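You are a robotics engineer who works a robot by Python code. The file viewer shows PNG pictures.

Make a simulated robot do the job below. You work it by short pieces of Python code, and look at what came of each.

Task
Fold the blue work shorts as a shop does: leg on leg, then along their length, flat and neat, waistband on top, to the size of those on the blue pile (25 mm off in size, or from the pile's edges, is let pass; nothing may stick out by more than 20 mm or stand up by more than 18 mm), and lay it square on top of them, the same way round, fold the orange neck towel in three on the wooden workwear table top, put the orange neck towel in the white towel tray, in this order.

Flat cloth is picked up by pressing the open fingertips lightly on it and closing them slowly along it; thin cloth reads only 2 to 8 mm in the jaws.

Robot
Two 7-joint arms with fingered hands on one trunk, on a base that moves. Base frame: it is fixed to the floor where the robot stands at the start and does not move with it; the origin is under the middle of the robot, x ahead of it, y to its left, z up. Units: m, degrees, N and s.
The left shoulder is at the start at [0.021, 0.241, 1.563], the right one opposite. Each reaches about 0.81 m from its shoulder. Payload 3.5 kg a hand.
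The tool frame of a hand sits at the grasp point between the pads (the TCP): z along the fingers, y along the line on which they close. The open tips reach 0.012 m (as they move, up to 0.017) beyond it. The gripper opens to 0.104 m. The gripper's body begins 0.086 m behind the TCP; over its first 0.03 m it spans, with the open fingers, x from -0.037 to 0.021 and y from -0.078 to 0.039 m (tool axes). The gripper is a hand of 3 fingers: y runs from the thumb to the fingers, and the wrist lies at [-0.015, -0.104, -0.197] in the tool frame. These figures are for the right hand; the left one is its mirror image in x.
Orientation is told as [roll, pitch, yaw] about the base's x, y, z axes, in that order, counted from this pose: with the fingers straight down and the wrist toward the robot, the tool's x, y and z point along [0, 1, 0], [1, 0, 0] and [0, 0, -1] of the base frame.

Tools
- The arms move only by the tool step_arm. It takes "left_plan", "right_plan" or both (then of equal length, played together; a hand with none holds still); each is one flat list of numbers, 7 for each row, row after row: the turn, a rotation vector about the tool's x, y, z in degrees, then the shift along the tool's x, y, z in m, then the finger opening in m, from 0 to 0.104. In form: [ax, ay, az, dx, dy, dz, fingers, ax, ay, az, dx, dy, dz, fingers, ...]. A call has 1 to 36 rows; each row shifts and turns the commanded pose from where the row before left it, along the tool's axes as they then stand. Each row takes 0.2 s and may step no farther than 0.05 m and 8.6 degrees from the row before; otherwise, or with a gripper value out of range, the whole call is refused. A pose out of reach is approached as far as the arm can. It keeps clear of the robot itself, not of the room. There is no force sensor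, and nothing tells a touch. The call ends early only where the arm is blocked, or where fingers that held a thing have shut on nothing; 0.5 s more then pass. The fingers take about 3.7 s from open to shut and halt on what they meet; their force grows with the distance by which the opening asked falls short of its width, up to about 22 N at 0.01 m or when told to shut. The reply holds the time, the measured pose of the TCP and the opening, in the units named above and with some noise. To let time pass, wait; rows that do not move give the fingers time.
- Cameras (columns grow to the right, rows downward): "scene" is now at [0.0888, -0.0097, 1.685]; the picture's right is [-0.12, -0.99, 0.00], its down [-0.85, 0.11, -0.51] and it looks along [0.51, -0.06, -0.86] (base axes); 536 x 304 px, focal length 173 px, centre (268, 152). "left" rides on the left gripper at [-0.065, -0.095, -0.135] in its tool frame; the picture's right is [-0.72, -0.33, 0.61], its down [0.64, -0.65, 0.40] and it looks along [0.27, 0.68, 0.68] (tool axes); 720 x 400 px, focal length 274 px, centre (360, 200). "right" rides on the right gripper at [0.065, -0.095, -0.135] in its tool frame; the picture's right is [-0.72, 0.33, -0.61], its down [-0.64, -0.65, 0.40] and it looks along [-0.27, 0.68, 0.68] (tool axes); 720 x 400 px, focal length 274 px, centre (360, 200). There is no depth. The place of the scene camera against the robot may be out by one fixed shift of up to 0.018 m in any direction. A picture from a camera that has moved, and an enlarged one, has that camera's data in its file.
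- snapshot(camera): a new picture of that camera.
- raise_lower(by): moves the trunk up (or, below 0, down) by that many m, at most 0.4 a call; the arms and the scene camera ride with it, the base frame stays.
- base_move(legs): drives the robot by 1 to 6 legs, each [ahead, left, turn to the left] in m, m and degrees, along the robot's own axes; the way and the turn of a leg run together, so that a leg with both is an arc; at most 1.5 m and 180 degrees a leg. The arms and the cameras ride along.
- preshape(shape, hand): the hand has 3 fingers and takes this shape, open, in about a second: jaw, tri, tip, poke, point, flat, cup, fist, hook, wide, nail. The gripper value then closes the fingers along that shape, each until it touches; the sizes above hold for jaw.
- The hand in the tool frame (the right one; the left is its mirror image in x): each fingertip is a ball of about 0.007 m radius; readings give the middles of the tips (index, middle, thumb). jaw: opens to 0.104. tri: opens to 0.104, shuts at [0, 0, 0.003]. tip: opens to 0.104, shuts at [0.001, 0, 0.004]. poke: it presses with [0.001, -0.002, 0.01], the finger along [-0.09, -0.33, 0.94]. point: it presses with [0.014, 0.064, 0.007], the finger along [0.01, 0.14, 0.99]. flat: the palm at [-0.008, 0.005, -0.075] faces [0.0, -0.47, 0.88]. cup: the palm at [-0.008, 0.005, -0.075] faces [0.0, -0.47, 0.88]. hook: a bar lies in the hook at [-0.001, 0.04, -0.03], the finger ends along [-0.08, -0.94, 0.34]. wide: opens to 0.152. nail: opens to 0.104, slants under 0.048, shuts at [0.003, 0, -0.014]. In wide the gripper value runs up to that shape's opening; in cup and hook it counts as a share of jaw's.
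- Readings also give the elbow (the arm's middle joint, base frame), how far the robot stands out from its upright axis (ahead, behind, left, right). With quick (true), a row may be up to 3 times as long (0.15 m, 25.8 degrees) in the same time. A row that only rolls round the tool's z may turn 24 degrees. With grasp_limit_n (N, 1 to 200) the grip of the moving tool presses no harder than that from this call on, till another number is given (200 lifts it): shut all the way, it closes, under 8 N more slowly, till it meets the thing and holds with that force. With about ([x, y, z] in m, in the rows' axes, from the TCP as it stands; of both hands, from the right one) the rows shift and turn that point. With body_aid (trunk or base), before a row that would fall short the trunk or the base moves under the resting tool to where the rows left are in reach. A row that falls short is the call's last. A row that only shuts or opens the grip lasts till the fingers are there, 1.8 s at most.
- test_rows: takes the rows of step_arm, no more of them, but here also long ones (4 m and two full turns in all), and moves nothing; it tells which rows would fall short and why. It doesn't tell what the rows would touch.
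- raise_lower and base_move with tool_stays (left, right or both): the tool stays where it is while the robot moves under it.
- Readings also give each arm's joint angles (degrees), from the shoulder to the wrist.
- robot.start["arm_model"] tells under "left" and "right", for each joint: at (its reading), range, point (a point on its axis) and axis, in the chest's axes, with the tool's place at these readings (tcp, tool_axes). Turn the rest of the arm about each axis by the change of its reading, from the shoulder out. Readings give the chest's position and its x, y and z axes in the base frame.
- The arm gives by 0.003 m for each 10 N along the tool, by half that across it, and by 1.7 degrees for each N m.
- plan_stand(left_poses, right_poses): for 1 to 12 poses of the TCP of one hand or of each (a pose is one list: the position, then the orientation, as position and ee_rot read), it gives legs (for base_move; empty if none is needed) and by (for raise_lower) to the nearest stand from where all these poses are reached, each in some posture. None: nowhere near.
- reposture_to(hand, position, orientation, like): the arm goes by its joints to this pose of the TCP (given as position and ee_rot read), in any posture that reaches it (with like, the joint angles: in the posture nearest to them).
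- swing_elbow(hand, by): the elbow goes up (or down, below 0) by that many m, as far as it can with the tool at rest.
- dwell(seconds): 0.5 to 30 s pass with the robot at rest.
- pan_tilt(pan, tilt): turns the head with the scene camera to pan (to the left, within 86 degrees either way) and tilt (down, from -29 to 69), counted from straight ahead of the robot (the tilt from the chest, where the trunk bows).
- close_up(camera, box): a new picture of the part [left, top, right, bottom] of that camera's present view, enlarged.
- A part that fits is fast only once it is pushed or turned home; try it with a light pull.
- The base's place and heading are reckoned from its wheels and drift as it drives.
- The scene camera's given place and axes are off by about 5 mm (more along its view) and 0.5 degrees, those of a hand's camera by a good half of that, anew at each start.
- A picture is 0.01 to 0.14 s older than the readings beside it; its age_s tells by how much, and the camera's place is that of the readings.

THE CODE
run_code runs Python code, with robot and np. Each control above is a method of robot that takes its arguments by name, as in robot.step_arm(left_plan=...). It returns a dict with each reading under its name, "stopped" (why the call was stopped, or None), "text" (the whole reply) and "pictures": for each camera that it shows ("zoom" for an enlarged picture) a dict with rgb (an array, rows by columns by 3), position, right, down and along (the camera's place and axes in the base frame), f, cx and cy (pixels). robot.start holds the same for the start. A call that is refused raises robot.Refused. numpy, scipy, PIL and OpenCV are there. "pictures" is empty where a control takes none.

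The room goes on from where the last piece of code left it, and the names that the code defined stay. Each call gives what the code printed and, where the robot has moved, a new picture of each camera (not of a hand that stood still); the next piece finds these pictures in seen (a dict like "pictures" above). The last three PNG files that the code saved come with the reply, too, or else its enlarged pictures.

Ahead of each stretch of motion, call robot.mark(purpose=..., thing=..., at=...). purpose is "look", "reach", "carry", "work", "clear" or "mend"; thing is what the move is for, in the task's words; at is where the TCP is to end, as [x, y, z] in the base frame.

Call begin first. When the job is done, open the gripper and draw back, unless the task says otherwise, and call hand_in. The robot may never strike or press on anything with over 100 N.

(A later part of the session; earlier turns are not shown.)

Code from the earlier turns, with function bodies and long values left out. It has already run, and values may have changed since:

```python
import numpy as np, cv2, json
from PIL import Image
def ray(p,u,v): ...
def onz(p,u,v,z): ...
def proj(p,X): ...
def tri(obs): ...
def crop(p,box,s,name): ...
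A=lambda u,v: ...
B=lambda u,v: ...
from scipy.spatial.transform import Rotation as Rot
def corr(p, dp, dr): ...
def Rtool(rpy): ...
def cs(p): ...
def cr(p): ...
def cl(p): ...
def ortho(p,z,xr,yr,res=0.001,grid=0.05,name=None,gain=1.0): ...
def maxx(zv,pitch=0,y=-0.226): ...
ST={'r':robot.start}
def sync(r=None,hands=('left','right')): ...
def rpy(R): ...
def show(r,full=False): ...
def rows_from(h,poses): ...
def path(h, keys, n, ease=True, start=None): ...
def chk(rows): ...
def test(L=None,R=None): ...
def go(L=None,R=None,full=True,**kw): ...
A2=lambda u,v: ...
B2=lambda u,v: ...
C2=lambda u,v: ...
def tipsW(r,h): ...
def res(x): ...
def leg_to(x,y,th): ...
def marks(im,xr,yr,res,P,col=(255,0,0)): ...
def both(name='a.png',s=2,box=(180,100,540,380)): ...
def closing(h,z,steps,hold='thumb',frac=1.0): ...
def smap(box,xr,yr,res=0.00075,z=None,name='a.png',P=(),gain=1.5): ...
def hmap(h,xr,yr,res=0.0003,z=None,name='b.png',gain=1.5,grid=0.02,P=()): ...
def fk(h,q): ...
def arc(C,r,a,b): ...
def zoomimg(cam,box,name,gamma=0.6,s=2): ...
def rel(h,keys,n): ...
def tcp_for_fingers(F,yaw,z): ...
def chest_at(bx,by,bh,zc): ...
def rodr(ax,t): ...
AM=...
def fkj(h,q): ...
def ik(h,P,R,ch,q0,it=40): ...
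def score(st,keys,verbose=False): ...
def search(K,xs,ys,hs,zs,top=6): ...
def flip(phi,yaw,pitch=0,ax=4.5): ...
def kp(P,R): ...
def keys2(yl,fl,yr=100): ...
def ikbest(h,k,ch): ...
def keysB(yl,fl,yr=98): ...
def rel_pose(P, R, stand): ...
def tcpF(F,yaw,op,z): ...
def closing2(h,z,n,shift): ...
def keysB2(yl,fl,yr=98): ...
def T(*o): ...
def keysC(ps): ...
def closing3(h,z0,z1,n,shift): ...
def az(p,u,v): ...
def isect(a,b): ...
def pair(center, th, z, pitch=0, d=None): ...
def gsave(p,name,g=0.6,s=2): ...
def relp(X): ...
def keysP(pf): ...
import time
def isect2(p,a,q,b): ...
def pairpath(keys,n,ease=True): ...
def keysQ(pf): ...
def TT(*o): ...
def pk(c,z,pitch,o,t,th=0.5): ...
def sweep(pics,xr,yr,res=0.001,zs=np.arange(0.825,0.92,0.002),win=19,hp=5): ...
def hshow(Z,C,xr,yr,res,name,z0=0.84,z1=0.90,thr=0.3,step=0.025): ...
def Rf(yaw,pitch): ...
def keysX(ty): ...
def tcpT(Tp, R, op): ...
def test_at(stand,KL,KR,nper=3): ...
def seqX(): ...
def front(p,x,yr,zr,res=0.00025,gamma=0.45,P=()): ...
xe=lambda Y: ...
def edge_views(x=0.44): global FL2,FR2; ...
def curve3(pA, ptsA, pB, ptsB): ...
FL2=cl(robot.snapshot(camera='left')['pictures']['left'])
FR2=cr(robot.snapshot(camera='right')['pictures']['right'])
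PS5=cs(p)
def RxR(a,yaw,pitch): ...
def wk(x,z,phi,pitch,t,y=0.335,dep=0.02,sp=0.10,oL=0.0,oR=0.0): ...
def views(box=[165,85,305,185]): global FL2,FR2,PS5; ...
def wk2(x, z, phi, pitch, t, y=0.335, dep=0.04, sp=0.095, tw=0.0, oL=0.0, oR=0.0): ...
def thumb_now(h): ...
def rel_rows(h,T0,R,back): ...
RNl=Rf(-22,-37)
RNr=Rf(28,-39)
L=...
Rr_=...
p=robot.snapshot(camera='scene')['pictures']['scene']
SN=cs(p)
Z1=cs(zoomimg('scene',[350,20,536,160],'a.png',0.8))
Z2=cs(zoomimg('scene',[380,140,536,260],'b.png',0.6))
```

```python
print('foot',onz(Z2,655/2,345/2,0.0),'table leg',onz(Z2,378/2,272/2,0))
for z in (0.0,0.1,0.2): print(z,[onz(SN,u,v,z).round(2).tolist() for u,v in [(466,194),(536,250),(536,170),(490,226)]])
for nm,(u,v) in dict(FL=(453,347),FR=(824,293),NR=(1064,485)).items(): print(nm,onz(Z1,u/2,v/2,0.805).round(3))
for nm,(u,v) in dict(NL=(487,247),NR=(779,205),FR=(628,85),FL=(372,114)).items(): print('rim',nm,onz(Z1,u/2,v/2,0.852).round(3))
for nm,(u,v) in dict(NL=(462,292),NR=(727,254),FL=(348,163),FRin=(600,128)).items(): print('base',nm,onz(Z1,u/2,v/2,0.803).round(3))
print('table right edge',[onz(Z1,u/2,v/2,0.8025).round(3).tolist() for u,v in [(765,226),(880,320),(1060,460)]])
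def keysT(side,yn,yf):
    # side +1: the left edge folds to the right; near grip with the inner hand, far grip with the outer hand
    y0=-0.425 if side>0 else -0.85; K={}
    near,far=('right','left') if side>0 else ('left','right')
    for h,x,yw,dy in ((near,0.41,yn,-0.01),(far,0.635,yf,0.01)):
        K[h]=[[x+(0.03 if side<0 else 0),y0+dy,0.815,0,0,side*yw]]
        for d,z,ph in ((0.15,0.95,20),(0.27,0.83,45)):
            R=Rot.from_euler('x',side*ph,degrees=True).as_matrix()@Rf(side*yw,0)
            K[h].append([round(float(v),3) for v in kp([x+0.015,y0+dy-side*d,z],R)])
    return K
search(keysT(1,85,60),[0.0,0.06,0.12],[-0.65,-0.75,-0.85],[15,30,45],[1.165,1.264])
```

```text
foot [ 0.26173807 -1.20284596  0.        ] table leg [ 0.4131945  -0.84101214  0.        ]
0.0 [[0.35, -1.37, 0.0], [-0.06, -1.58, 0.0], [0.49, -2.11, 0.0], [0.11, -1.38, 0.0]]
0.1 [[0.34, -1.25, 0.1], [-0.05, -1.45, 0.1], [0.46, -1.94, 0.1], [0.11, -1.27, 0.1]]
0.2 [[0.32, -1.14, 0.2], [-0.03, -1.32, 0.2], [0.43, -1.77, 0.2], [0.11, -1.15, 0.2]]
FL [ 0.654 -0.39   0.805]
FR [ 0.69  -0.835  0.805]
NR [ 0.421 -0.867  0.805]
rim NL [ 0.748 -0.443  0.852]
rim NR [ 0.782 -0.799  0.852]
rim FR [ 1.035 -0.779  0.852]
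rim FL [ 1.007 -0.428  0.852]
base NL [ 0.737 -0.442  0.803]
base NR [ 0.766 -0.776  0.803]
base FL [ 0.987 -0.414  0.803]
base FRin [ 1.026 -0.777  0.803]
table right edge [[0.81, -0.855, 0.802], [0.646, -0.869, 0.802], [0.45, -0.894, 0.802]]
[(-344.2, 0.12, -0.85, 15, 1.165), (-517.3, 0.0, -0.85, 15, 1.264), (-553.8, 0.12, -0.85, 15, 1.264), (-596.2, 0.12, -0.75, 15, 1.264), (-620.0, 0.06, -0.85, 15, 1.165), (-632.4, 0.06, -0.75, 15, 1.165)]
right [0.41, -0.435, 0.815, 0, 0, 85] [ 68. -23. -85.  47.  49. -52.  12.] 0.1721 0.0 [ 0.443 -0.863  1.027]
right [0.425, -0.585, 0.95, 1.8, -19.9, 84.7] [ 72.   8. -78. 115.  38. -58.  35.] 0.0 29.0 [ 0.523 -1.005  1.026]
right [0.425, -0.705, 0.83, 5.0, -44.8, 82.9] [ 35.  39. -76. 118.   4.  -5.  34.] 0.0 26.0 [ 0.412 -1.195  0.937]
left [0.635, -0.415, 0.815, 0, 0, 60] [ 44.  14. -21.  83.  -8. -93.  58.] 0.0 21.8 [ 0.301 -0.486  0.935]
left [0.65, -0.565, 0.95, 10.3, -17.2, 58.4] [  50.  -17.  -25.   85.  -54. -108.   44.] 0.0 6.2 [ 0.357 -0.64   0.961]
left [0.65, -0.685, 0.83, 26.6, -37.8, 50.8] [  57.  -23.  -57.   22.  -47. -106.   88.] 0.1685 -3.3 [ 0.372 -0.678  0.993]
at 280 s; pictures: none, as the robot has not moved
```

```python
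SEEDS=[np.array(s,float) for s in ([50,25,-25,85,15,-70,25],[80,25,-70,90,55,-80,50],[30,30,-70,100,-60,-45,110],[60,10,-50,80,10,-90,40],[10,15,-20,100,-30,10,30])]
def score2(st,K,verbose=False):
    ch=chest_at(*st); worst=99
    for h in K:
        q=None
        for k in K[h]:
            best=None
            for s in ([q] if q is not None else [])+SEEDS[:3]:
                qq,err,mg,el=ik(h,k[:3],Rtool(k[3:]),ch,s,22)
                v=mg-(err*2000 if err>0.002 else 0)-max(0,0.92-el[2])*400*(el[0]>0.22)
                if best is None or v>best[0]: best=(v,qq,err,mg,el)
                if v>20: break
            v,q,err,mg,el=best; worst=min(worst,v)
            if verbose: print(h,np.round(k,3).tolist(),q.round(0),round(err,4),round(mg,1),el.round(3))
            if worst<-60 and not verbose: return worst
    return worst
aT=np.array([np.cos(np.radians(5.5)),np.sin(np.radians(5.5)),0]); lT=np.array([-aT[1],aT[0],0])
def keysRoll(ds,yr=-68,yl=-88):
    K={'left':[],'right':[]}
    for d,z,pt in ds:
        K['right'].append(list(np.array([0.45,-0.862,z])+lT*d)+[0,pt,yr]); K['left'].append(list(np.array([0.66,-0.84,z])+lT*d)+[0,pt,yl])
    return K
K1=keysRoll([(0.01,0.815,0),(0.15,0.95,-20),(0.30,0.83,-45)]); K2=keysRoll([(0.16,0.815,0),(0.30,0.95,-20),(0.46,0.83,-45)])
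K12={h:K1[h]+K2[h] for h in K1}
t0=time.time()
out=[(round(float(score2((bx,by,bh,zc),K12)),1),bx,by,bh,zc) for bx in (0.1,0.16) for by in (-0.15,-0.25,-0.35) for bh in (-40,-52,-64) for zc in (1.165,1.264)]
out.sort(reverse=True); print(out[:8],time.time()-t0); score2(out[0][1:],K12,True)
```

```text
[(-51.3, 0.16, -0.25, -64, 1.165), (-73.4, 0.1, -0.35, -64, 1.264), (-86.5, 0.1, -0.35, -64, 1.165), (-92.6, 0.16, -0.35, -40, 1.165), (-96.4, 0.16, -0.35, -52, 1.165), (-120.3, 0.16, -0.35, -52, 1.264), (-133.2, 0.1, -0.35, -52, 1.165), (-141.9, 0.1, -0.25, -64, 1.165)] 1.3905808925628662
left [0.659, -0.83, 0.815, 0.0, 0.0, -88.0] [ 84.   1. -38.   2.  58. -43. -35.] 0.0141 -23.0 [ 0.53  -0.487  1.102]
left [0.646, -0.691, 0.95, 0.0, -20.0, -88.0] [ 44.  42. -23. 105.  49. -60.   7.] 0.0 39.0 [ 0.653 -0.268  0.988]
left [0.631, -0.541, 0.83, 0.0, -45.0, -88.0] [-15.  54.  -7. 113.  41.   7.   4.] 0.0 30.9 [ 0.607 -0.065  0.987]
left [0.645, -0.681, 0.815, 0.0, 0.0, -88.0] [ 49.  38. -39.  87.  49. -62.   4.] 0.0 52.5 [ 0.642 -0.298  0.985]
left [0.631, -0.541, 0.95, 0.0, -20.0, -88.0] [ 57.  90. -62. 133.  45. -28.  43.] 0.0 11.5 [ 0.693 -0.106  1.156]
left [0.616, -0.382, 0.83, 0.0, -45.0, -88.0] [  -3.   95.  -68.  119. -104.  -65.  159.] 0.0 13.1 [ 0.687 -0.091  1.157]
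right [0.449, -0.852, 0.815, 0.0, 0.0, -68.0] [ 77.  -3. -77.  46.  32. -63.  61.] 0.0 20.3 [ 0.138 -0.659  1.052]
right [0.436, -0.713, 0.95, 0.0, -20.0, -68.0] [ 88.   5. -91. 102.  22. -99.  96.] 0.0 15.6 [ 0.11  -0.692  1.103]
right [0.421, -0.563, 0.83, 0.0, -45.0, -68.0] [ 15.  -8. -75.  93. -77. -82.  77.] 0.0 15.3 [ 0.055 -0.428  0.869]
right [0.435, -0.703, 0.815, 0.0, 0.0, -68.0] [ 54.  -2. -63.  84.   5. -92.  66.] 0.0 21.0 [ 0.107 -0.608  0.957]
right [0.421, -0.563, 0.95, 0.0, -20.0, -68.0] [ 108.  -15. -107.  112.   49. -108.  131.] 0.0 6.9 [ 0.198 -0.632  1.198]
right [0.406, -0.404, 0.83, 0.0, -45.0, -68.0] [ -5. -17. -86.  81. -97. -89.  83.] 0.0 6.2 [ 0.052 -0.316  0.889]
at 280 s; pictures: none, as the robot has not moved
```

```python
print(SEEDS)
print(AM['left']['rg'].round(2), AM['right']['rg'].round(2))
p=robot.snapshot(camera='scene')['pictures']['scene']; gsave(p,'a.png',0.8,2)
```

```text
[array([ 50.,  25., -25.,  85.,  15., -70.,  25.]), array([ 80.,  25., -70.,  90.,  55., -80.,  50.]), array([ 30.,  30., -70., 100., -60., -45., 110.]), array([ 60.,  10., -50.,  80.,  10., -90.,  40.]), array([ 10.,  15., -20., 100., -30.,  10.,  30.])]
[[-1.15  2.97]
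 [-0.4   2.57]
 [-2.57  2.57]
 [ 0.03  2.51]
 [-2.86  2.86]
 [-2.01  2.01]
 [-3.    3.  ]] [[-1.15  2.97]
 [-0.4   2.57]
 [-2.57  2.57]
 [ 0.03  2.51]
 [-2.86  2.86]
 [-2.01  2.01]
 [-3.    3.  ]]
at 280 s; pictures: a.png
```

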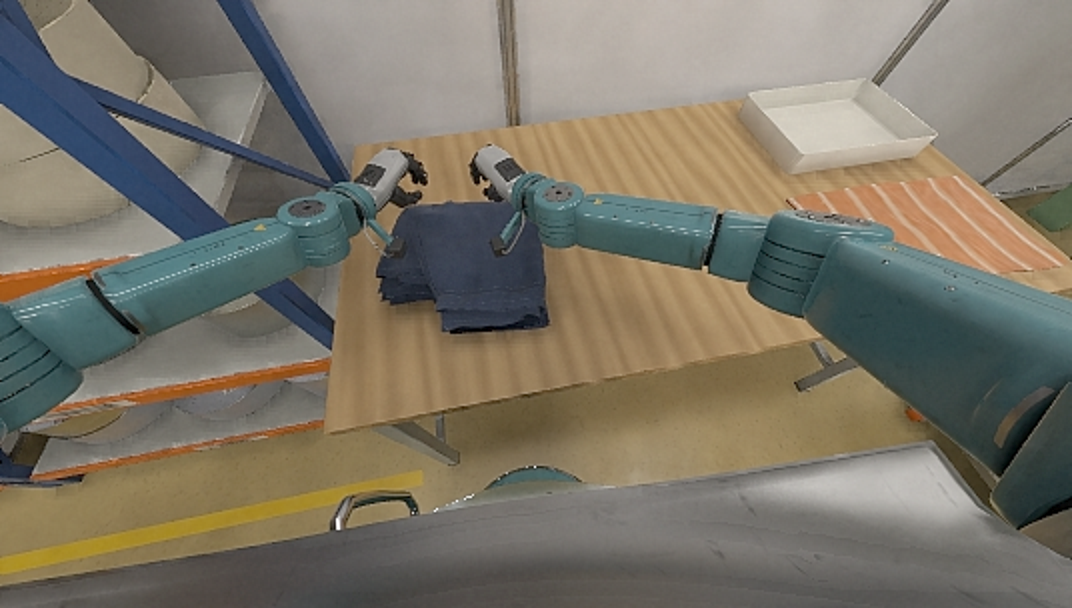

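```python
import time
def probe(h,keys,n=30):
    Ls=path(h,keys,n,False)
    t=robot.test_rows(**{h+'_plan':rows_from(h,Ls)})['text']
    return Ls,t
bx,by,bh=ST['r']['robot x, y, heading']
t0=time.time()
Ls,t=probe('right',[((bx+0.35,by-0.25,0.95),(0,0,30),0.01,0.2),((bx+0.0,by-0.32,0.78),(0,15,0),0.01,0.2),((bx+0.0,by-0.02,0.78),(0,15,0),0.01,1)],35)
print(t,time.time()-t0)
print([ (i+1,round(l[0][1]-by,3)) for i,l in enumerate(Ls)])
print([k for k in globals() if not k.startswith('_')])
```

```text
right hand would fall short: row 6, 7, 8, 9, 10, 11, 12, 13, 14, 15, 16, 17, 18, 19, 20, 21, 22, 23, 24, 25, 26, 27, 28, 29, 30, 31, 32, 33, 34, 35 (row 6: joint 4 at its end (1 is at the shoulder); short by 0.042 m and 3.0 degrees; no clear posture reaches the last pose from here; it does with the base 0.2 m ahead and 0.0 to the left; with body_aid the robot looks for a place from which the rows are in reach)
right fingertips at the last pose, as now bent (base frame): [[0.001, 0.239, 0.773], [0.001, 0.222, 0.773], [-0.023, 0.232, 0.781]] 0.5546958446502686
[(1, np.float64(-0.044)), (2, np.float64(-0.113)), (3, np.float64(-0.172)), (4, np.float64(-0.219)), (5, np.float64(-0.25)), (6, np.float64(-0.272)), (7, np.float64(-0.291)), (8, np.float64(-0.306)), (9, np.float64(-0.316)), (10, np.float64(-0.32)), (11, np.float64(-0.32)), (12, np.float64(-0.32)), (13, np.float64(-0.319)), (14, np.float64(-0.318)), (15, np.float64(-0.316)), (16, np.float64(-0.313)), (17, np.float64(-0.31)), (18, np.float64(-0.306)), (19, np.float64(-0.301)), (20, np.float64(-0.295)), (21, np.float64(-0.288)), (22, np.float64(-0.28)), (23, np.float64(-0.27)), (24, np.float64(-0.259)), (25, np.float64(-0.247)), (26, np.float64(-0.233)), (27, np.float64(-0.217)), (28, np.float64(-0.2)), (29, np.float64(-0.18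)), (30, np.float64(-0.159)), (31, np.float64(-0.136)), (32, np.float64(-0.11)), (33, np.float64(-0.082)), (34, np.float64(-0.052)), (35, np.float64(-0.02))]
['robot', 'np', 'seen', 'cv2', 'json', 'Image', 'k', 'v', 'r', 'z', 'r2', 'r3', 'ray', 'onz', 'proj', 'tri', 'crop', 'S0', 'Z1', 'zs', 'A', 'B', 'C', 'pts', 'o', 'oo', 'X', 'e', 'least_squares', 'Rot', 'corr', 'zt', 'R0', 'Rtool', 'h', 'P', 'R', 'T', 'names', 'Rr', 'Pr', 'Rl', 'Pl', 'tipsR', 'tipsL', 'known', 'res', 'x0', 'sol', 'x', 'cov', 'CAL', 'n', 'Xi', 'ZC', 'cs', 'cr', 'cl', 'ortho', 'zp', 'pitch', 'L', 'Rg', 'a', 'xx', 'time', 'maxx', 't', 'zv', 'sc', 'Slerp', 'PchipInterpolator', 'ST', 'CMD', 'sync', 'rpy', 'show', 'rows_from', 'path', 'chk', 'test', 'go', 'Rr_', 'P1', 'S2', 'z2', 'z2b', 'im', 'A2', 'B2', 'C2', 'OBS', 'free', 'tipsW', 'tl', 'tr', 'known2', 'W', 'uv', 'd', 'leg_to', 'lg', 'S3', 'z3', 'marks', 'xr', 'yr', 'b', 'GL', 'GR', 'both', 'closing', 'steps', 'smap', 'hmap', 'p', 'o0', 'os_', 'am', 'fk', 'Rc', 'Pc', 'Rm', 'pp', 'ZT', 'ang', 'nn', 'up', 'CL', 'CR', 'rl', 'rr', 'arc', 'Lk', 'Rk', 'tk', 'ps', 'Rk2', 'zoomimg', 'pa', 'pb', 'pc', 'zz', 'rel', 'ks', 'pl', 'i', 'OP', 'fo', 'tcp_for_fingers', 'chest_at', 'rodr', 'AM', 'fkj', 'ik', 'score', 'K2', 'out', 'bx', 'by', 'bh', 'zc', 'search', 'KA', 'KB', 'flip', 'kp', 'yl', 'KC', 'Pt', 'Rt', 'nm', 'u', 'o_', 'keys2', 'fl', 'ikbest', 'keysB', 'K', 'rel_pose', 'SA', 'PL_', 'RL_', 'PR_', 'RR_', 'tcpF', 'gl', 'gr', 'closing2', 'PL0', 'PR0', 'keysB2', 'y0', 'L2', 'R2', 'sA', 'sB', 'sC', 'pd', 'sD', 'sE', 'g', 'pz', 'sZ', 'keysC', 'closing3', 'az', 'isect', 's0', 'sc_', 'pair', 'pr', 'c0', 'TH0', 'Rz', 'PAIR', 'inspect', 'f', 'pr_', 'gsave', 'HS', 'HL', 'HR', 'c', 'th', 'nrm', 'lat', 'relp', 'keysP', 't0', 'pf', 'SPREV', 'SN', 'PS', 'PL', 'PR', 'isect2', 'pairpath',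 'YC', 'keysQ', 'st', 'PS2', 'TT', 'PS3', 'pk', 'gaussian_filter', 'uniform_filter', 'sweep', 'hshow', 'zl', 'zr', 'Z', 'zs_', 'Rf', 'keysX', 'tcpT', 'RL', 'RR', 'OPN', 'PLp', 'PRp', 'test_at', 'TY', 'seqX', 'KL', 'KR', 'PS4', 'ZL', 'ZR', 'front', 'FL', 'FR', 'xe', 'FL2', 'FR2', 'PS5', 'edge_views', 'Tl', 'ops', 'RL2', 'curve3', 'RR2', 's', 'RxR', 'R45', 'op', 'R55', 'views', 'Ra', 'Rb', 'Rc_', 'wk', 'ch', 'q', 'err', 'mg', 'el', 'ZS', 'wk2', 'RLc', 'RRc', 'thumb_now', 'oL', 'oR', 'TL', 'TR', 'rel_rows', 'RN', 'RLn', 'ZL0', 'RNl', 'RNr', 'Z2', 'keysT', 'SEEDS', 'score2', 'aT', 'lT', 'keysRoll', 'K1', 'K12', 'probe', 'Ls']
at 280 s; pictures: scene
```

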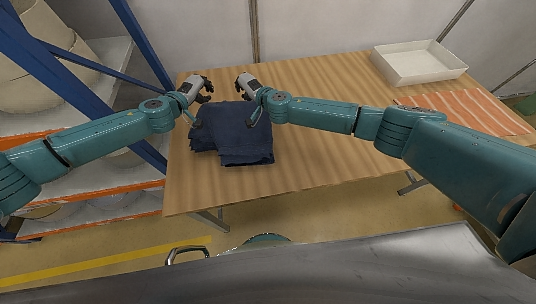

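```python
def probe2(h,pre,a,b,Rr_,n=22):
    L1=path(h,pre+[(a,Rr_,0.01)],12,False)
    L2_=path(h,[(b,Rr_,0.01)],n,False,start=L1[-1])
    Ls=L1+L2_
    t=robot.test_rows(**{h+'_plan':rows_from(h,Ls)})['text'].split('\n')[0]
    import re
    m=re.search(r'row (\d+)',t)
    print(t[:40],'...',t[t.find('('):][:170]); 
    if m: i=int(m.group(1))-1; print('   first',i+1,(Ls[i][0]-[bx,by,0]).round(3))
for z_ in (0.80,0.9,1.0):
    probe2('right',[],(bx+0.36,by-0.03,z_),(bx+0.0,by-0.03,z_),Rf(90,0))
    probe2('right',[],(bx+0.30,by-0.30,z_),(bx+0.0,by-0.0,z_),Rf(100,0))
    probe2('right',[((bx+0.35,by-0.3,z_),Rf(60,0),0.01)],(bx+0.02,by-0.40,z_),(bx+0.02,by-0.02,z_),Rf(90,0))
print(robot.start['text'][:3000])
```

```text
right hand would fall short: row 28, 29, ... (row 28: the arm would meet the robot's body; short by 0.004 m and 0.0 degrees; no clear posture reaches the last pose from here; it does with the base 0.071 m ahead and 
   first 28 [ 0.098 -0.03   0.8  ]
right hand would fall short: row 30, 31, ... (row 30: the arm would meet the robot's body; short by 0.017 m and 0.0 degrees; no clear posture reaches the last pose from here; it does with the base -0.071 m ahead and
   first 30 [ 0.055 -0.055  0.8  ]
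right hand would fall short: row 29, 30, ... (row 29: the arm would meet the robot's body; short by 0.006 m and 0.0 degrees; no clear posture reaches the last pose from here; it does with the base 0.0 m ahead and 0.
   first 29 [ 0.02  -0.106  0.8  ]
right hand would fall short: row 23, 24, ... (row 23: the arm would meet the robot's body; short by 0.003 m and 0.0 degrees; no clear posture reaches the last pose from here; it does with the base 0.1 m ahead and 0.
   first 23 [ 0.18 -0.03  0.9 ]
right hand would fall short: row 22, 23, ... (row 22: joint 4 at its end (1 is at the shoulder); short by 0.02 m and 0.0 degrees; no clear posture reaches the last pose from here; it does with the base 0.071 m ahead
   first 22 [ 0.164 -0.164  0.9  ]
right hand would fall short: row 19, 20, ... (row 19: joint 4 at its end (1 is at the shoulder); short by 0.017 m and 0.0 degrees; no clear posture reaches the last pose from here; it does with the base 0.071 m ahea
   first 19 [ 0.02  -0.279  0.9  ]
right hand would fall short: row 20, 21, ... (row 20: joint 3, 4 at its end (1 is at the shoulder); short by 0.009 m and 0.0 degrees; the last pose is in reach with the trunk moved by -0.35 m; with body_aid the robo
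   first 20 [ 0.229 -0.03   1.   ]
right hand would fall short: row 18, 19, ... (row 18: joint 4 at its end (1 is at the shoulder); short by 0.01 m and 0.0 degrees; no clear posture reaches the last pose from here; it does with the base 0.1 m ahead a
   first 18 [ 0.218 -0.218  1.   ]
right hand would fall short: row 15, 16, ... (row 15: joint 2, 4 at its end (1 is at the shoulder); short by 0.008 m and 0.0 degrees; the last pose is in reach with the trunk moved by -0.35 m; with body_aid the robo
   first 15 [ 0.02  -0.348  1.   ]
clock: 0.0
left_position: [0.2831, -0.0147, 1.106]
left_ee_rot: [0.0, 0.0, 0.0]
left_opening: 0.1036
left_shape: jaw
left_fingertips: [[-0.0064, 0.058, 0.0026], [0.0102, 0.0592, 0.0035], [0.0, -0.0593, 0.0017]]
left_joint angles: [3.6, 6.0, -62.0, 108.1, -26.6, -86.4, 60.3]
left_elbow: [0.053, 0.247, 1.262]
right_position: [0.2848, -0.4009, 1.0784]
right_ee_rot: [-0.1, 0.0, 0.1]
right_opening: 0.1036
right_shape: jaw
right_fingertips: [[0.0062, 0.058, 0.002], [-0.0101, 0.0584, 0.0044], [-0.0007, -0.0593, 0.0027]]
right_joint angles: [-34.7, 40.9, 7.3, 111.9, 29.9, -40.4, 13.8]
right_elbow: [-0.085, -0.441, 1.362]
trunk travel left (down, up): [-0.657, 0.097]
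robot x, y, heading: [-0.0009, 0.0034, -0.1]
stands out: [0.36, 0.24, 0.32, 0.51]
chest position: [0.0007, -0.0, 1.5633]
chest axes: [[1.0, 0.0, -0.002], [0.0, 1.0, 0.0], [0.002, 0.0, 1.0]]
head pan, tilt: [-7.2, 59.3]
at 280 s; pictures: scene
```

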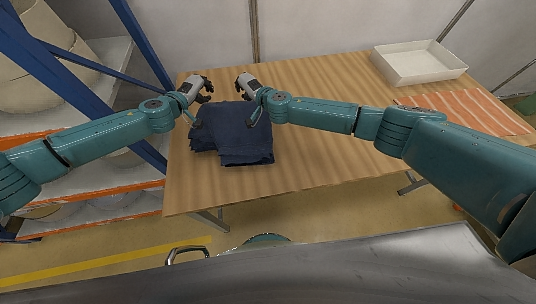

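```python
def relc(P,R,st):
    r=ST['r']; Pn=np.array(r['chest position']); Rn=np.array(r['chest axes']).T
    Pc,Rc=chest_at(*st); M=Rn@Rc.T
    return Pn+M@(np.array(P)-Pc), M@R
def test4(st,KL,KR,nper=4,pr=True):
    Ls=[relc(P,R,st)+(0.03,1) for P,R in KL]; Rs=[relc(P,R,st)+(0.03,1) for P,R in KR]
    n=min(36,nper*len(Ls))
    kw=dict(left_plan=rows_from('left',path('left',Ls,n,False)),right_plan=rows_from('right',path('right',Rs,n,False)))
    t=robot.test_rows(**kw)['text']; out=[l[:230] for l in t.split('\n') if 'fingertips' not in l]
    if pr: print(st,out)
    return out
def KK(ds,yr=-75,yl=-88):
    KL=[(np.array([0.66,-0.84,z])+lT*d,Rf(yl,pt)) for d,z,pt in ds]; KR=[(np.array([0.45,-0.862,z])+lT*d,Rf(yr,pt)) for d,z,pt in ds]
    return KL,KR
F1=[(0.40,0.93,-10),(0.45,0.812,0),(0.30,0.94,8),(0.175,0.83,22)]
F2=[(0.1,0.9,0),(0.0,0.812,0),(0.15,0.94,-20),(0.285,0.83,-45),(0.32,0.83,-45),(0.30,0.815,0),(0.28,1.02,-15)]
for st in [(0.15,-0.10,-62,1.165),(0.155,-0.14,-62,1.165),(0.16,-0.18,-62,1.165),(0.16,-0.22,-62,1.165),(0.16,-0.18,-70,1.165),(0.16,-0.22,-70,1.165)]:
    test4(st,*KK(F1))
print()
for st in [(0.16,-0.25,-62,1.165),(0.17,-0.29,-62,1.165),(0.17,-0.33,-62,1.165),(0.17,-0.29,-70,1.165),(0.17,-0.33,-55,1.165)]:
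    test4(st,*KK(F2))
```

```text
(0.15, -0.1, -62, 1.165) ['left hand would fall short: row 15, 16 (row 15: the arm is stretched; short by 0.023 m and 2.0 degrees; no clear posture reaches the last pose from here; it does with the base 0.1 m ahead and 0.0 to the left and the trunk moved by', 'right hand would fall short: row 16 (row 16: the arm is stretched; short by 0.018 m and 1.0 degrees; the last pose is in reach with the trunk moved by -0.05 m; with body_aid the robot looks for a place from which the rows are in r']
(0.155, -0.14, -62, 1.165) ['left hand would fall short: row 16 (row 16: the arm is stretched; short by 0.036 m and 2.0 degrees; the last pose is in reach with the trunk moved by -0.1 m; with body_aid the robot looks for a place from which the rows are in rea']
(0.16, -0.18, -62, 1.165) ["right hand would fall short: row 4, 5, 6, 7, 8, 9, 10, 11, 12, 13 (row 4: the arm would meet the robot's body; short by 0.032 m and 10.0 degrees; another posture of the arm reaches the last pose; with body_aid the robot looks for "]
(0.16, -0.22, -62, 1.165) ["right hand would fall short: row 3, 4, 5, 6, 7, 8, 9, 10, 11, 12, 13, 14 (row 3: the arm would meet the robot's body; short by 0.03 m and 5.0 degrees; another posture of the arm reaches the last pose; with body_aid the robot looks"]
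(0.16, -0.18, -70, 1.165) ['every row is in reach']
(0.16, -0.22, -70, 1.165) ["right hand would fall short: row 3, 4, 5, 6, 7, 8, 9, 10, 11, 12, 13 (row 3: the arm would meet the robot's body; short by 0.04 m and 5.0 degrees; another posture of the arm reaches the last pose; with body_aid the robot looks for"]

(0.16, -0.25, -62, 1.165) ['left hand would fall short: row 7, 8 (row 7: the arm is stretched; short by 0.012 m and 0.0 degrees; another posture of the arm reaches the last pose; with body_aid the robot looks for a place from which the rows are in reach)', "right hand would fall short: row 21, 22, 23, 24, 25, 26, 27, 28 (row 21: the arm would meet the robot's body; short by 0.003 m and 8.0 degrees; another posture of the arm reaches the last pose; with body_aid the robot looks for a "]
(0.17, -0.29, -62, 1.165) ["right hand would fall short: row 15, 16, 17, 18, 19, 20, 21, 22, 23, 24, 25, 26, 27, 28 (row 15: the arm would meet the robot's body; short by 0.015 m and 2.0 degrees; another posture of the arm reaches the last pose; with body_ai"]
(0.17, -0.33, -62, 1.165) ["right hand would fall short: row 14, 15, 16, 17, 18, 19, 20, 21, 22, 23, 24, 25, 26, 27, 28 (row 14: the arm would meet the robot's body; short by 0.02 m and 2.0 degrees; another posture of the arm reaches the last pose; with body"]
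(0.17, -0.29, -70, 1.165) ["right hand would fall short: row 15, 16, 17, 18, 19, 20, 21, 22, 23, 24, 25, 26, 27, 28 (row 15: the arm would meet the robot's body; short by 0.024 m and 3.0 degrees; another posture of the arm reaches the last pose; with body_ai"]
(0.17, -0.33, -55, 1.165) ["right hand would fall short: row 14, 15, 16, 17, 18, 19, 20, 21, 22, 23, 24, 25, 26, 27, 28 (row 14: the arm would meet the robot's body; short by 0.02 m and 2.0 degrees; another posture of the arm reaches the last pose; with body"]
at 280 s; pictures: scene
```

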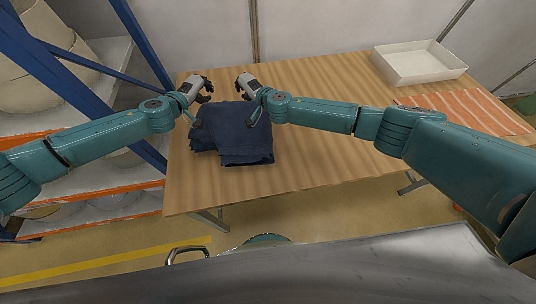

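```python
TC=np.array([0.538,-0.626,0.0])
def W(a,l,z): return TC+aT*a+lT*l+[0,0,z]
def K_fold(side,near_hand,a=0.11,yl=-85,yr=95):
    s=1 if side=='left' else -1
    out={}
    for h in ('left','right'):
        aa=-a if h==near_hand else a
        fwd=(h==side)   # thumb outside, forward lay-down
        pts=[(0.19,0.9,0),(0.225,0.812,0),(0.076,0.94,8 if fwd else -20),(-0.055,0.83,22 if fwd else -45)]
        out[h]=[(W(aa,s*l,z),Rf(yl if h=='left' else yr,pt)) for l,z,pt in pts]
    return out['left'],out['right']
for st in [(0.12,-0.65,5,1.165),(0.16,-0.65,5,1.165),(0.20,-0.65,5,1.165),(0.16,-0.65,5,1.264)]:
    for side in ('left','right'):
        for nh in ('left','right'):
            print(side,'near',nh,end=' '); o_=test4(st,*K_fold(side,nh),pr=False); print(st,[x[:5]+x[x.find('('):x.find('(')+75] if '(' in x else x for x in o_])
p=cs(robot.snapshot(camera='scene')['pictures']['scene'])
print(onz(p,400,193,0.02),onz(p,426,186,0.02),onz(p,227,231,0.02))
```

```text
left near left (0.12, -0.65, 5, 1.165) ['right(row 6: joint 2 at its end (1 is at the shoulder); short by 0.011 m and 0.0']
left near right (0.12, -0.65, 5, 1.165) ['every row is in reach']
right near left (0.12, -0.65, 5, 1.165) ['every row is in reach']
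right near right (0.12, -0.65, 5, 1.165) ['left (row 4: joint 2 at its end (1 is at the shoulder); short by 0.003 m and 2.0']
left near left (0.16, -0.65, 5, 1.165) ['left (row 3: joint 4 at its end (1 is at the shoulder); short by 0.037 m and 7.0']
left near right (0.16, -0.65, 5, 1.165) ["right(row 3: the arm would meet the robot's body; short by 0.038 m and 7.0 degre"]
right near left (0.16, -0.65, 5, 1.165) ["left (row 3: the arm would meet the robot's body; short by 0.042 m and 7.0 degre"]
right near right (0.16, -0.65, 5, 1.165) ['left (row 7: joint 2 at its end (1 is at the shoulder); short by 0.017 m and 0.0', 'right(row 3: joint 4 at its end (1 is at the shoulder); short by 0.031 m and 5.0']
left near left (0.2, -0.65, 5, 1.165) ['left (row 3: joint 4 at its end (1 is at the shoulder); short by 0.088 m and 16.']
left near right (0.2, -0.65, 5, 1.165) ["right(row 3: the arm would meet the robot's body; short by 0.091 m and 16.0 degr"]
right near left (0.2, -0.65, 5, 1.165) ["left (row 3: the arm would meet the robot's body; short by 0.108 m and 16.0 degr"]
right near right (0.2, -0.65, 5, 1.165) ['right(row 3: joint 4 at its end (1 is at the shoulder); short by 0.095 m and 16.']
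left near left (0.16, -0.65, 5, 1.264) ['right(row 5: joint 2 at its end (1 is at the shoulder); short by 0.02 m and 0.0 ']
left near right (0.16, -0.65, 5, 1.264) ['every row is in reach']
right near left (0.16, -0.65, 5, 1.264) ['every row is in reach']
right near right (0.16, -0.65, 5, 1.264) ['left (row 4: joint 2 at its end (1 is at the shoulder); short by 0.005 m and 2.0']
[ 0.41314084 -0.83577007  0.02      ] [ 0.44585979 -1.07206217  0.02      ] [0.28022565 0.52269519 0.02      ]
at 280 s; pictures: scene
```

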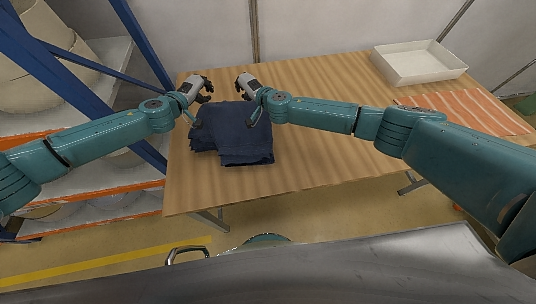

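```python
def short(o_): return [x[:5]+x[x.find('('):x.find('(')+85] if '(' in x else x for x in o_]
TRC=np.array([0.893,-0.612,0.0])
def WT(a,l,z): return TRC+aT*a+lT*l+[0,0,z]
def Rg2(yaw,pitch,roll): return Rot.from_euler('z',yaw,degrees=True).as_matrix()@Rot.from_euler('x',roll,degrees=True).as_matrix()@Rf(0,pitch)
print('hammock pick')
for st in [(0.16,-0.65,5,1.264),(0.18,-0.65,5,1.264),(0.16,-0.65,5,1.2),(0.16,-0.65,5,1.165),(0.18,-0.65,-10,1.264)]:
    KL=[(W(0.1,0.1,0.92),Rf(-85,0)),(W(0.115,0,0.85),Rf(-175,0)),(W(0.115,0,0.815),Rf(-175,0)),(W(0.115,0,0.95),Rf(-175,0))]
    KR=[(W(-0.1,-0.1,0.92),Rf(60,0)),(W(-0.115,0,0.85),Rf(5,0)),(W(-0.115,0,0.815),Rf(5,0)),(W(-0.115,0,0.95),Rf(5,0))]
    print(st,short(test4(st,KL,KR,6,pr=False)))
print('hammock place')
for st in [(0.22,-0.67,5,1.264),(0.22,-0.67,5,1.165),(0.22,-0.67,5,1.10),(0.22,-0.67,5,1.05)]:
  for ro in (0,15,30):
    KL=[(WT(-0.2,0.11,0.95),Rf(-85,0)),(WT(-0.02,0.11,0.95),Rg2(-85,-10,ro)),(WT(-0.02,0.11,0.82),Rg2(-85,-10,ro))]
    KR=[(WT(-0.2,-0.11,0.95),Rf(95,0)),(WT(-0.02,-0.11,0.95),Rg2(95,-10,-ro)),(WT(-0.02,-0.11,0.82),Rg2(95,-10,-ro))]
    print(st,ro,(KL[-1][1]@[0,0,-1]).round(2),short(test4(st,KL,KR,6,pr=False)))
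print('edge pick')
for st in [(0.16,-0.65,5,1.264),(0.14,-0.55,5,1.264),(0.16,-0.65,-15,1.264),(0.15,-0.55,-15,1.264),(0.15,-0.55,-15,1.165)]:
    KL=[(W(0.1,0.1,0.92),Rf(-85,0)),(W(0.105,0.06,0.815),Rf(-95,0)),(W(0.105,0.06,1.02),Rf(-95,-15))]
    KR=[(W(-0.1,-0.1,0.92),Rf(30,0)),(W(-0.115,0.06,0.815),Rf(-40,0)),(W(-0.115,0.06,1.02),Rf(-40,-15))]
    print(st,short(test4(st,KL,KR,6,pr=False)))
print('edge place')
for st in [(0.19,-0.67,5,1.264),(0.22,-0.67,5,1.264),(0.2,-0.67,5,1.165)]:
    KL=[(WT(-0.1,0.105,1.02),Rf(-5,-30)),(WT(0.10,0.105,0.97),Rf(-5,-45)),(WT(-0.05,0.105,0.825),Rf(-5,-25))]
    KR=[(WT(-0.1,-0.115,1.02),Rf(50,-30)),(WT(0.10,-0.115,0.97),Rf(50,-45)),(WT(-0.05,-0.115,0.825),Rf(50,-25))]
    print(st,short(test4(st,KL,KR,6,pr=False)))
```

```text
hammock pick
(0.16, -0.65, 5, 1.264) ['left (row 10: the arm is stretched; short by 0.014 m and 8.0 degrees; the last pose is in ', 'right(row 7: joint 4 at its end (1 is at the shoulder); short by 0.009 m and 7.0 degrees; ']
(0.18, -0.65, 5, 1.264) ['left (row 11: the arm is stretched; short by 0.02 m and 15.0 degrees; the last pose is in ', 'right(row 5: joint 4 at its end (1 is at the shoulder); short by 0.028 m and 5.0 degrees; ']
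(0.16, -0.65, 5, 1.2) ['left (row 11: the arm is stretched; short by 0.009 m and 6.0 degrees; the last pose is in ', 'right(row 4: joint 4 at its end (1 is at the shoulder); short by 0.029 m and 3.0 degrees; ']
(0.16, -0.65, 5, 1.165) ['left (row 12: the arm is stretched; short by 0.009 m and 10.0 degrees; another posture of ', 'right(row 4: joint 4 at its end (1 is at the shoulder); short by 0.055 m and 6.0 degrees; ']
(0.18, -0.65, -10, 1.264) ["right(row 7: the arm would meet the robot's body; short by 0.005 m and 3.0 degrees; the la"]
hammock place
(0.22, -0.67, 5, 1.264) 0 [-0.02  0.17  0.98] ['left (row 10: the arm is stretched; short by 0.004 m and 0.0 degrees; the last pose is in ', 'right(row 10: the arm is stretched; short by 0.007 m and 0.0 degrees; the last pose is in ']
(0.22, -0.67, 5, 1.264) 15 [-0.27  0.15  0.95] ['left (row 12: the arm is stretched; short by 0.011 m and 2.0 degrees; the last pose is in ', 'right(row 12: the arm is stretched; short by 0.016 m and 3.0 degrees; the last pose is in ']
(0.22, -0.67, 5, 1.264) 30 [-0.51  0.13  0.85] ['left (row 18: the arm is stretched; short by 0.032 m and 0.0 degrees; the last pose is in ', 'right(row 17: the arm is stretched; short by 0.01 m and 0.0 degrees; the last pose is in r']
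(0.22, -0.67, 5, 1.165) 0 [-0.02  0.17  0.98] ['left (row 12: the arm is stretched; short by 0.01 m and 1.0 degrees; the last pose is in r', 'right(row 12: the arm is stretched; short by 0.013 m and 1.0 degrees; the last pose is in ']
(0.22, -0.67, 5, 1.165) 15 [-0.27  0.15  0.95] ['every row is in reach']
(0.22, -0.67, 5, 1.165) 30 [-0.51  0.13  0.85] ['every row is in reach']
(0.22, -0.67, 5, 1.1) 0 [-0.02  0.17  0.98] ['every row is in reach']
(0.22, -0.67, 5, 1.1) 15 [-0.27  0.15  0.95] ['every row is in reach']
(0.22, -0.67, 5, 1.1) 30 [-0.51  0.13  0.85] ['every row is in reach']
(0.22, -0.67, 5, 1.05) 0 [-0.02  0.17  0.98] ['every row is in reach']
(0.22, -0.67, 5, 1.05) 15 [-0.27  0.15  0.95] ['every row is in reach']
(0.22, -0.67, 5, 1.05) 30 [-0.51  0.13  0.85] ['every row is in reach']
edge pick
(0.16, -0.65, 5, 1.264) ['right(row 5: joint 4 at its end (1 is at the shoulder); short by 0.032 m and 5.0 degrees; ']
(0.14, -0.55, 5, 1.264) ['right(row 5: joint 4 at its end (1 is at the shoulder); short by 0.034 m and 5.0 degrees; ']
(0.16, -0.65, -15, 1.264) ["right(row 6: the arm would meet the robot's body; short by 0.017 m and 4.0 degrees; no cle"]
(0.15, -0.55, -15, 1.264) ["right(row 9: the arm would meet the robot's body; short by 0.022 m and 6.0 degrees; no cle"]
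(0.15, -0.55, -15, 1.165) ['right(row 5: joint 4 at its end (1 is at the shoulder); short by 0.032 m and 5.0 degrees; ']
edge place
(0.19, -0.67, 5, 1.264) ['left (row 12: the arm is stretched; short by 0.017 m and 2.0 degrees; another posture of t', 'right(row 10: the arm is stretched; short by 0.017 m and 1.0 degrees; another posture of t']
(0.22, -0.67, 5, 1.264) ['right(row 11: the arm is stretched; short by 0.027 m and 2.0 degrees; another posture of t']
(0.2, -0.67, 5, 1.165) ['right(row 12: the arm is stretched; short by 0.012 m and 2.0 degrees; another posture of t']
at 280 s; pictures: scene
```

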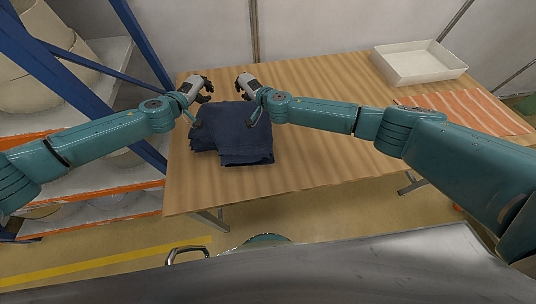

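```python
print(np.array(AM['right']['pt']).round(3), AM['right']['tcp'])
def ham(st,yl0=-175,yr0=5,pt=0):
    KL=[(W(0.1,0.1,0.92),Rf(-110,0)),(W(0.115,0,0.85),Rf(yl0,pt)),(W(0.115,0,0.815),Rf(yl0,pt)),(W(0.115,0,0.92),Rf(yl0,pt))]
    KR=[(W(-0.1,-0.1,0.92),Rf(60,0)),(W(-0.115,0,0.85),Rf(yr0,pt)),(W(-0.115,0,0.815),Rf(yr0,pt)),(W(-0.115,0,0.92),Rf(yr0,pt))]
    return short(test4(st,KL,KR,6,pr=False))
for zc in (1.264,1.165):
  for (x_,y_,h_) in [(0.16,-0.55,-15),(0.16,-0.48,-20),(0.16,-0.48,-30),(0.16,-0.42,-30),(0.16,-0.40,-40),(0.15,-0.58,-15),(0.15,-0.62,-15),(0.14,-0.55,-25)]:
    print((x_,y_,h_,zc),ham((x_,y_,h_,zc)))
```

```text
[[ 0.02  -0.174  0.   ]
 [ 0.02  -0.24   0.   ]
 [-0.019 -0.3   -0.056]
 [-0.085 -0.441 -0.202]
 [-0.002 -0.445 -0.244]
 [ 0.18  -0.416 -0.287]
 [ 0.214 -0.416 -0.331]] [ 0.285  -0.4009 -0.4843]
(0.16, -0.55, -15, 1.264) ['left (row 11: the arm is stretched; short by 0.004 m and 2.0 degrees; another posture of t', "right(row 10: the arm would meet the robot's body; short by 0.007 m and 3.0 degrees; the l"]
(0.16, -0.48, -20, 1.264) ['left (row 11: the arm is stretched; short by 0.014 m and 6.0 degrees; the last pose is in ', "right(row 24: the arm would meet the robot's body; short by 0.025 m and 0.0 degrees; the l"]
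(0.16, -0.48, -30, 1.264) ['left (row 13: the arm is stretched; short by 0.004 m and 0.0 degrees; another posture of t', "right(row 24: the arm would meet the robot's body; short by 0.023 m and 0.0 degrees; the l"]
(0.16, -0.42, -30, 1.264) ['left (row 11: the arm is stretched; short by 0.009 m and 4.0 degrees; the last pose is in ', 'right(row 12: joint 5, 7 at its end (1 is at the shoulder); short by 0.011 m and 9.0 degre']
(0.16, -0.4, -40, 1.264) ['left (row 12: the arm is stretched; short by 0.005 m and 3.0 degrees; another posture of t']
(0.15, -0.58, -15, 1.264) ['left (row 12: the arm is stretched; short by 0.013 m and 10.0 degrees; another posture of ', "right(row 10: the arm would meet the robot's body; short by 0.021 m and 8.0 degrees; the l"]
(0.15, -0.62, -15, 1.264) ['left (row 13: the arm is stretched; short by 0.007 m and 0.0 degrees; another posture of t', "right(row 9: the arm would meet the robot's body; short by 0.023 m and 8.0 degrees; the la"]
(0.14, -0.55, -25, 1.264) ['left (row 14: the arm is stretched; short by 0.009 m and 0.0 degrees; another posture of t', "right(row 23: the arm would meet the robot's body; short by 0.026 m and 0.0 degrees; the l"]
(0.16, -0.55, -15, 1.165) ['right(row 7: joint 4 at its end (1 is at the shoulder); short by 0.011 m and 7.0 degrees; ']
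(0.16, -0.48, -20, 1.165) ['right(row 8: joint 4 at its end (1 is at the shoulder); short by 0.008 m and 3.0 degrees; ']
(0.16, -0.48, -30, 1.165) ["right(row 10: the arm would meet the robot's body; short by 0.007 m and 2.0 degrees; the l"]
(0.16, -0.42, -30, 1.165) ['right(row 23: joint 4 at its end (1 is at the shoulder); short by 0.023 m and 0.0 degrees;']
(0.16, -0.4, -40, 1.165) ['right(row 12: joint 5, 7 at its end (1 is at the shoulder); short by 0.008 m and 6.0 degre']
(0.15, -0.58, -15, 1.165) ['right(row 7: joint 4 at its end (1 is at the shoulder); short by 0.005 m and 2.0 degrees; ']
(0.15, -0.62, -15, 1.165) ['right(row 8: joint 4 at its end (1 is at the shoulder); short by 0.023 m and 10.0 degrees;']
(0.14, -0.55, -25, 1.165) ["right(row 9: the arm would meet the robot's body; short by 0.012 m and 4.0 degrees; the la"]
at 280 s; pictures: scene
```

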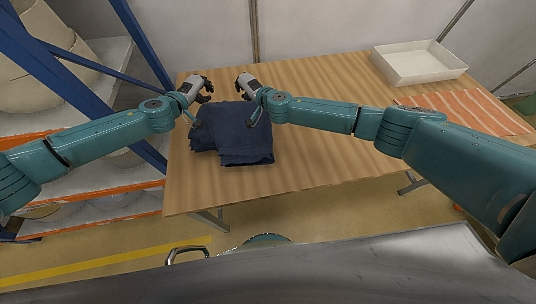

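```python
def par_pick(st,near):
    far='left' if near=='right' else 'right'; s=1 if near=='left' else -1
    Kn=[(W(-0.1,0.1*s,0.92),Rf(5-55*s,0)),(W(-0.115,0,0.85),Rf(5,0)),(W(-0.115,0,0.815),Rf(5,0)),(W(-0.11,0,0.90),Rf(5,0))]
    Kf=[(W(0.1,-0.1*s,0.92),Rf(5+55*s,0)),(W(0.115,0,0.85),Rf(5,0)),(W(0.115,0,0.815),Rf(5,0)),(W(0.11,0,0.90),Rf(5,0))]
    KL,KR=(Kn,Kf) if near=='left' else (Kf,Kn)
    return short(test4(st,KL,KR,6,pr=False))
for st in [(0.14,-0.65,5,1.264),(0.12,-0.65,5,1.264),(0.10,-0.65,5,1.264),(0.08,-0.65,5,1.264),(0.08,-0.65,5,1.165),(0.14,-0.65,5,1.33)]:
    print(st,par_pick(st,'left'),par_pick(st,'right'))
def par_place(st,s,ro=15):
    # s=+1: both end at yaw +95 ; -1: both end at -85
    y_=5+90*s
    KL=[(WT(-0.3,0.11,0.95),Rf(5+40*s,0)),(WT(-0.15,0.11,0.95),Rf(y_,0)),(WT(-0.02,0.11,0.92),Rg2(y_,0,-ro*s)),(WT(-0.02,0.11,0.82),Rg2(y_,0,-ro*s))]
    KR=[(WT(-0.3,-0.11,0.95),Rf(5+40*s,0)),(WT(-0.15,-0.11,0.95),Rf(y_,0)),(WT(-0.02,-0.11,0.92),Rg2(y_,0,-ro*s)),(WT(-0.02,-0.11,0.82),Rg2(y_,0,-ro*s))]
    return short(test4(st,KL,KR,6,pr=False))
for st in [(0.22,-0.67,5,1.165),(0.22,-0.67,20,1.165),(0.22,-0.67,5,1.1),(0.22,-0.67,20,1.1)]:
    print('+',st,par_place(st,1))
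for st in [(0.22,-0.67,5,1.165),(0.21,-0.58,-10,1.165),(0.21,-0.58,-10,1.1),(0.21,-0.5,-10,1.1)]:
    print('-',st,par_place(st,-1))
```

```text
(0.14, -0.65, 5, 1.264) ["left (row 8: the arm would meet the robot's body; short by 0.014 m and 5.0 degrees; the la"] ["right(row 9: the arm would meet the robot's body; short by 0.02 m and 7.0 degrees; the las"]
(0.12, -0.65, 5, 1.264) ["left (row 11: the arm would meet the robot's body; short by 0.016 m and 8.0 degrees; the l"] ["right(row 12: the arm would meet the robot's body; short by 0.014 m and 10.0 degrees; the "]
(0.1, -0.65, 5, 1.264) ['every row is in reach'] ['every row is in reach']
(0.08, -0.65, 5, 1.264) ['right(row 8: joint 3, 7 at its end (1 is at the shoulder); short by 0.02 m and 9.0 degrees'] ['every row is in reach']
(0.08, -0.65, 5, 1.165) ["left (row 12: the arm would meet the robot's body; short by 0.01 m and 8.0 degrees; anothe"] ['right(row 7: joint 4 at its end (1 is at the shoulder); short by 0.005 m and 5.0 degrees; ']
(0.14, -0.65, 5, 1.33) ["left (row 24: the arm would meet the robot's body; short by 0.016 m and 0.0 degrees; the l"] ["right(row 24: the arm would meet the robot's body; short by 0.01 m and 0.0 degrees; the la"]
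+ (0.22, -0.67, 5, 1.165) ['right(row 5: joint 4 at its end (1 is at the shoulder); short by 0.023 m and 4.0 degrees; ']
+ (0.22, -0.67, 20, 1.165) ['left (row 14: joint 2 at its end (1 is at the shoulder); short by 0.029 m and 2.0 degrees;', 'right(row 4: joint 4 at its end (1 is at the shoulder); short by 0.064 m and 6.0 degrees; ']
+ (0.22, -0.67, 5, 1.1) ['left (row 4: joint 4, 6 at its end (1 is at the shoulder); short by 0.04 m and 8.0 degrees', 'right(row 4: joint 4 at its end (1 is at the shoulder); short by 0.041 m and 4.0 degrees; ']
+ (0.22, -0.67, 20, 1.1) ['left (row 14: joint 2, 6 at its end (1 is at the shoulder); short by 0.008 m and 1.0 degre', 'right(row 3: joint 4 at its end (1 is at the shoulder); short by 0.039 m and 2.0 degrees; ']
- (0.22, -0.67, 5, 1.165) ['left (row 5: joint 4 at its end (1 is at the shoulder); short by 0.029 m and 5.0 degrees; ']
- (0.21, -0.58, -10, 1.165) ['left (row 4: joint 4 at its end (1 is at the shoulder); short by 0.027 m and 3.0 degrees; ', 'right(row 16: joint 2 at its end (1 is at the shoulder); short by 0.016 m and 1.0 degrees;']
- (0.21, -0.58, -10, 1.1) ['left (row 3: joint 4 at its end (1 is at the shoulder); short by 0.015 m and 1.0 degrees; ', 'right(row 20: joint 2 at its end (1 is at the shoulder); short by 0.011 m and 0.0 degrees;']
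- (0.21, -0.5, -10, 1.1) ['left (row 4: joint 4 at its end (1 is at the shoulder); short by 0.026 m and 2.0 degrees; ', 'right(row 4: joint 4 at its end (1 is at the shoulder); short by 0.007 m and 1.0 degrees; ']
at 280 s; pictures: scene
```

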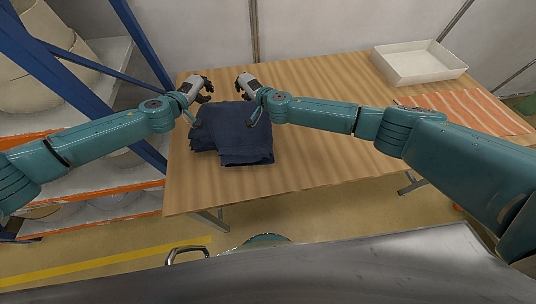

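```python
def K_fold2(side,a=0.105,toe=0,endp=20,ro=10):
    s=1 if side=='left' else -1
    out={}
    for h in ('left','right'):
        fwd=(h==side); aa=a if fwd else -a; sg=-1 if h=='left' else 1
        y_=5+sg*(90-(toe if fwd else 0))
        pts=[(0.19,0.9,0,0),(0.225,0.812,0,0),(0.076,0.94,6 if fwd else -20,ro if fwd else 0),(-0.055,0.83,endp if fwd else -45,ro if fwd else 0)]
        out[h]=[(W(aa,s*l,z),Rg2(y_,pt,-sg*r_)) for l,z,pt,r_ in pts]
    return out['left'],out['right']
for st in [(0.13,-0.665,5,1.264),(0.115,-0.665,5,1.264),(0.10,-0.665,5,1.264),(0.10,-0.665,5,1.22),(0.08,-0.665,5,1.19),(0.06,-0.665,5,1.165)]:
    print(st,'pick',par_pick(st,'left'))
    for toe,ro in ((0,0),(10,10)):
        print('    ',toe,ro,short(test4(st,*K_fold2('left',toe=toe,ro=ro),6,pr=False)),short(test4(st,*K_fold2('right',toe=toe,ro=ro),6,pr=False)))
def par_place(st,s,ro=15):
    y_=5+90*s
    KL=[(WT(-0.2,0.11,0.95),Rf(5+40*s,0)),(WT(-0.15,0.11,0.95),Rf(y_,0)),(WT(-0.02,0.11,0.92),Rg2(y_,0,-ro*s)),(WT(-0.02,0.11,0.82),Rg2(y_,0,-ro*s))]
    KR=[(WT(-0.2,-0.11,0.95),Rf(5+40*s,0)),(WT(-0.15,-0.11,0.95),Rf(y_,0)),(WT(-0.02,-0.11,0.92),Rg2(y_,0,-ro*s)),(WT(-0.02,-0.11,0.82),Rg2(y_,0,-ro*s))]
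    return short(test4(st,KL,KR,6,pr=False))
for st in [(0.22,-0.67,5,1.165),(0.21,-0.62,5,1.165),(0.21,-0.58,5,1.165),(0.20,-0.62,5,1.12),(0.20,-0.62,0,1.12),(0.18,-0.62,5,1.08)]:
    print('-',st,par_place(st,-1),par_place(st,-1,5))
```

```text
(0.13, -0.665, 5, 1.264) pick ["left (row 9: the arm would meet the robot's body; short by 0.008 m and 3.0 degrees; the la"]
     0 0 ['every row is in reach'] ['right(row 24: joint 2 at its end (1 is at the shoulder); short by 0.008 m and 0.0 degrees;']
     10 10 ['every row is in reach'] ['every row is in reach']
(0.115, -0.665, 5, 1.264) pick ["left (row 12: the arm would meet the robot's body; short by 0.007 m and 5.0 degrees; the l"]
     0 0 ['left (row 24: the arm is stretched; short by 0.025 m and 1.0 degrees; the last pose is in '] ['right(row 24: the arm is stretched; short by 0.029 m and 2.0 degrees; the last pose is in ']
     10 10 ['every row is in reach'] ['every row is in reach']
(0.1, -0.665, 5, 1.264) pick ['every row is in reach']
     0 0 ['left (row 23: the arm is stretched; short by 0.009 m and 1.0 degrees; the last pose is in '] ['right(row 23: the arm is stretched; short by 0.009 m and 1.0 degrees; the last pose is in ']
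     10 10 ['every row is in reach'] ['every row is in reach']
(0.1, -0.665, 5, 1.22) pick ["left (row 11: the arm would meet the robot's body; short by 0.003 m and 1.0 degrees; the l"]
     0 0 ['left (row 24: joint 2 at its end (1 is at the shoulder); short by 0.007 m and 0.0 degrees;'] ['right(row 24: the arm is stretched; short by 0.008 m and 1.0 degrees; the last pose is in ']
     10 10 ['every row is in reach'] ['every row is in reach']
(0.08, -0.665, 5, 1.19) pick ['every row is in reach']
     0 0 ['left (row 24: joint 2 at its end (1 is at the shoulder); short by 0.011 m and 1.0 degrees;'] ['right(row 24: joint 2 at its end (1 is at the shoulder); short by 0.011 m and 1.0 degrees;']
     10 10 ['every row is in reach'] ['every row is in reach']
(0.06, -0.665, 5, 1.165) pick ['every row is in reach']
     0 0 ['left (row 24: the arm is stretched; short by 0.029 m and 2.0 degrees; the last pose is in '] ['right(row 24: the arm is stretched; short by 0.025 m and 1.0 degrees; the last pose is in ']
     10 10 ['every row is in reach'] ['every row is in reach']
- (0.22, -0.67, 5, 1.165) ['every row is in reach'] ['left (row 22: the arm is stretched; short by 0.01 m and 0.0 degrees; the last pose is in r', 'right(row 17: the arm is stretched; short by 0.009 m and 0.0 degrees; the last pose is in ']
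- (0.21, -0.62, 5, 1.165) ['every row is in reach'] ['left (row 18: the arm is stretched; short by 0.006 m and 0.0 degrees; the last pose is in ', 'right(row 19: the arm is stretched; short by 0.009 m and 0.0 degrees; the last pose is in ']
- (0.21, -0.58, 5, 1.165) ['every row is in reach'] ['left (row 18: the arm is stretched; short by 0.012 m and 1.0 degrees; the last pose is in ', 'right(row 24: the arm is stretched; short by 0.012 m and 0.0 degrees; the last pose is in ']
- (0.2, -0.62, 5, 1.12) ['every row is in reach'] ['left (row 20: the arm is stretched; short by 0.008 m and 0.0 degrees; the last pose is in ', 'right(row 24: the arm is stretched; short by 0.012 m and 0.0 degrees; the last pose is in ']
- (0.2, -0.62, 0, 1.12) ['every row is in reach'] ['right(row 17: the arm is stretched; short by 0.012 m and 0.0 degrees; the last pose is in ']
- (0.18, -0.62, 5, 1.08) ['every row is in reach'] ['left (row 18: the arm is stretched; short by 0.01 m and 1.0 degrees; the last pose is in r', 'right(row 19: the arm is stretched; short by 0.008 m and 0.0 degrees; the last pose is in ']
at 280 s; pictures: scene
```

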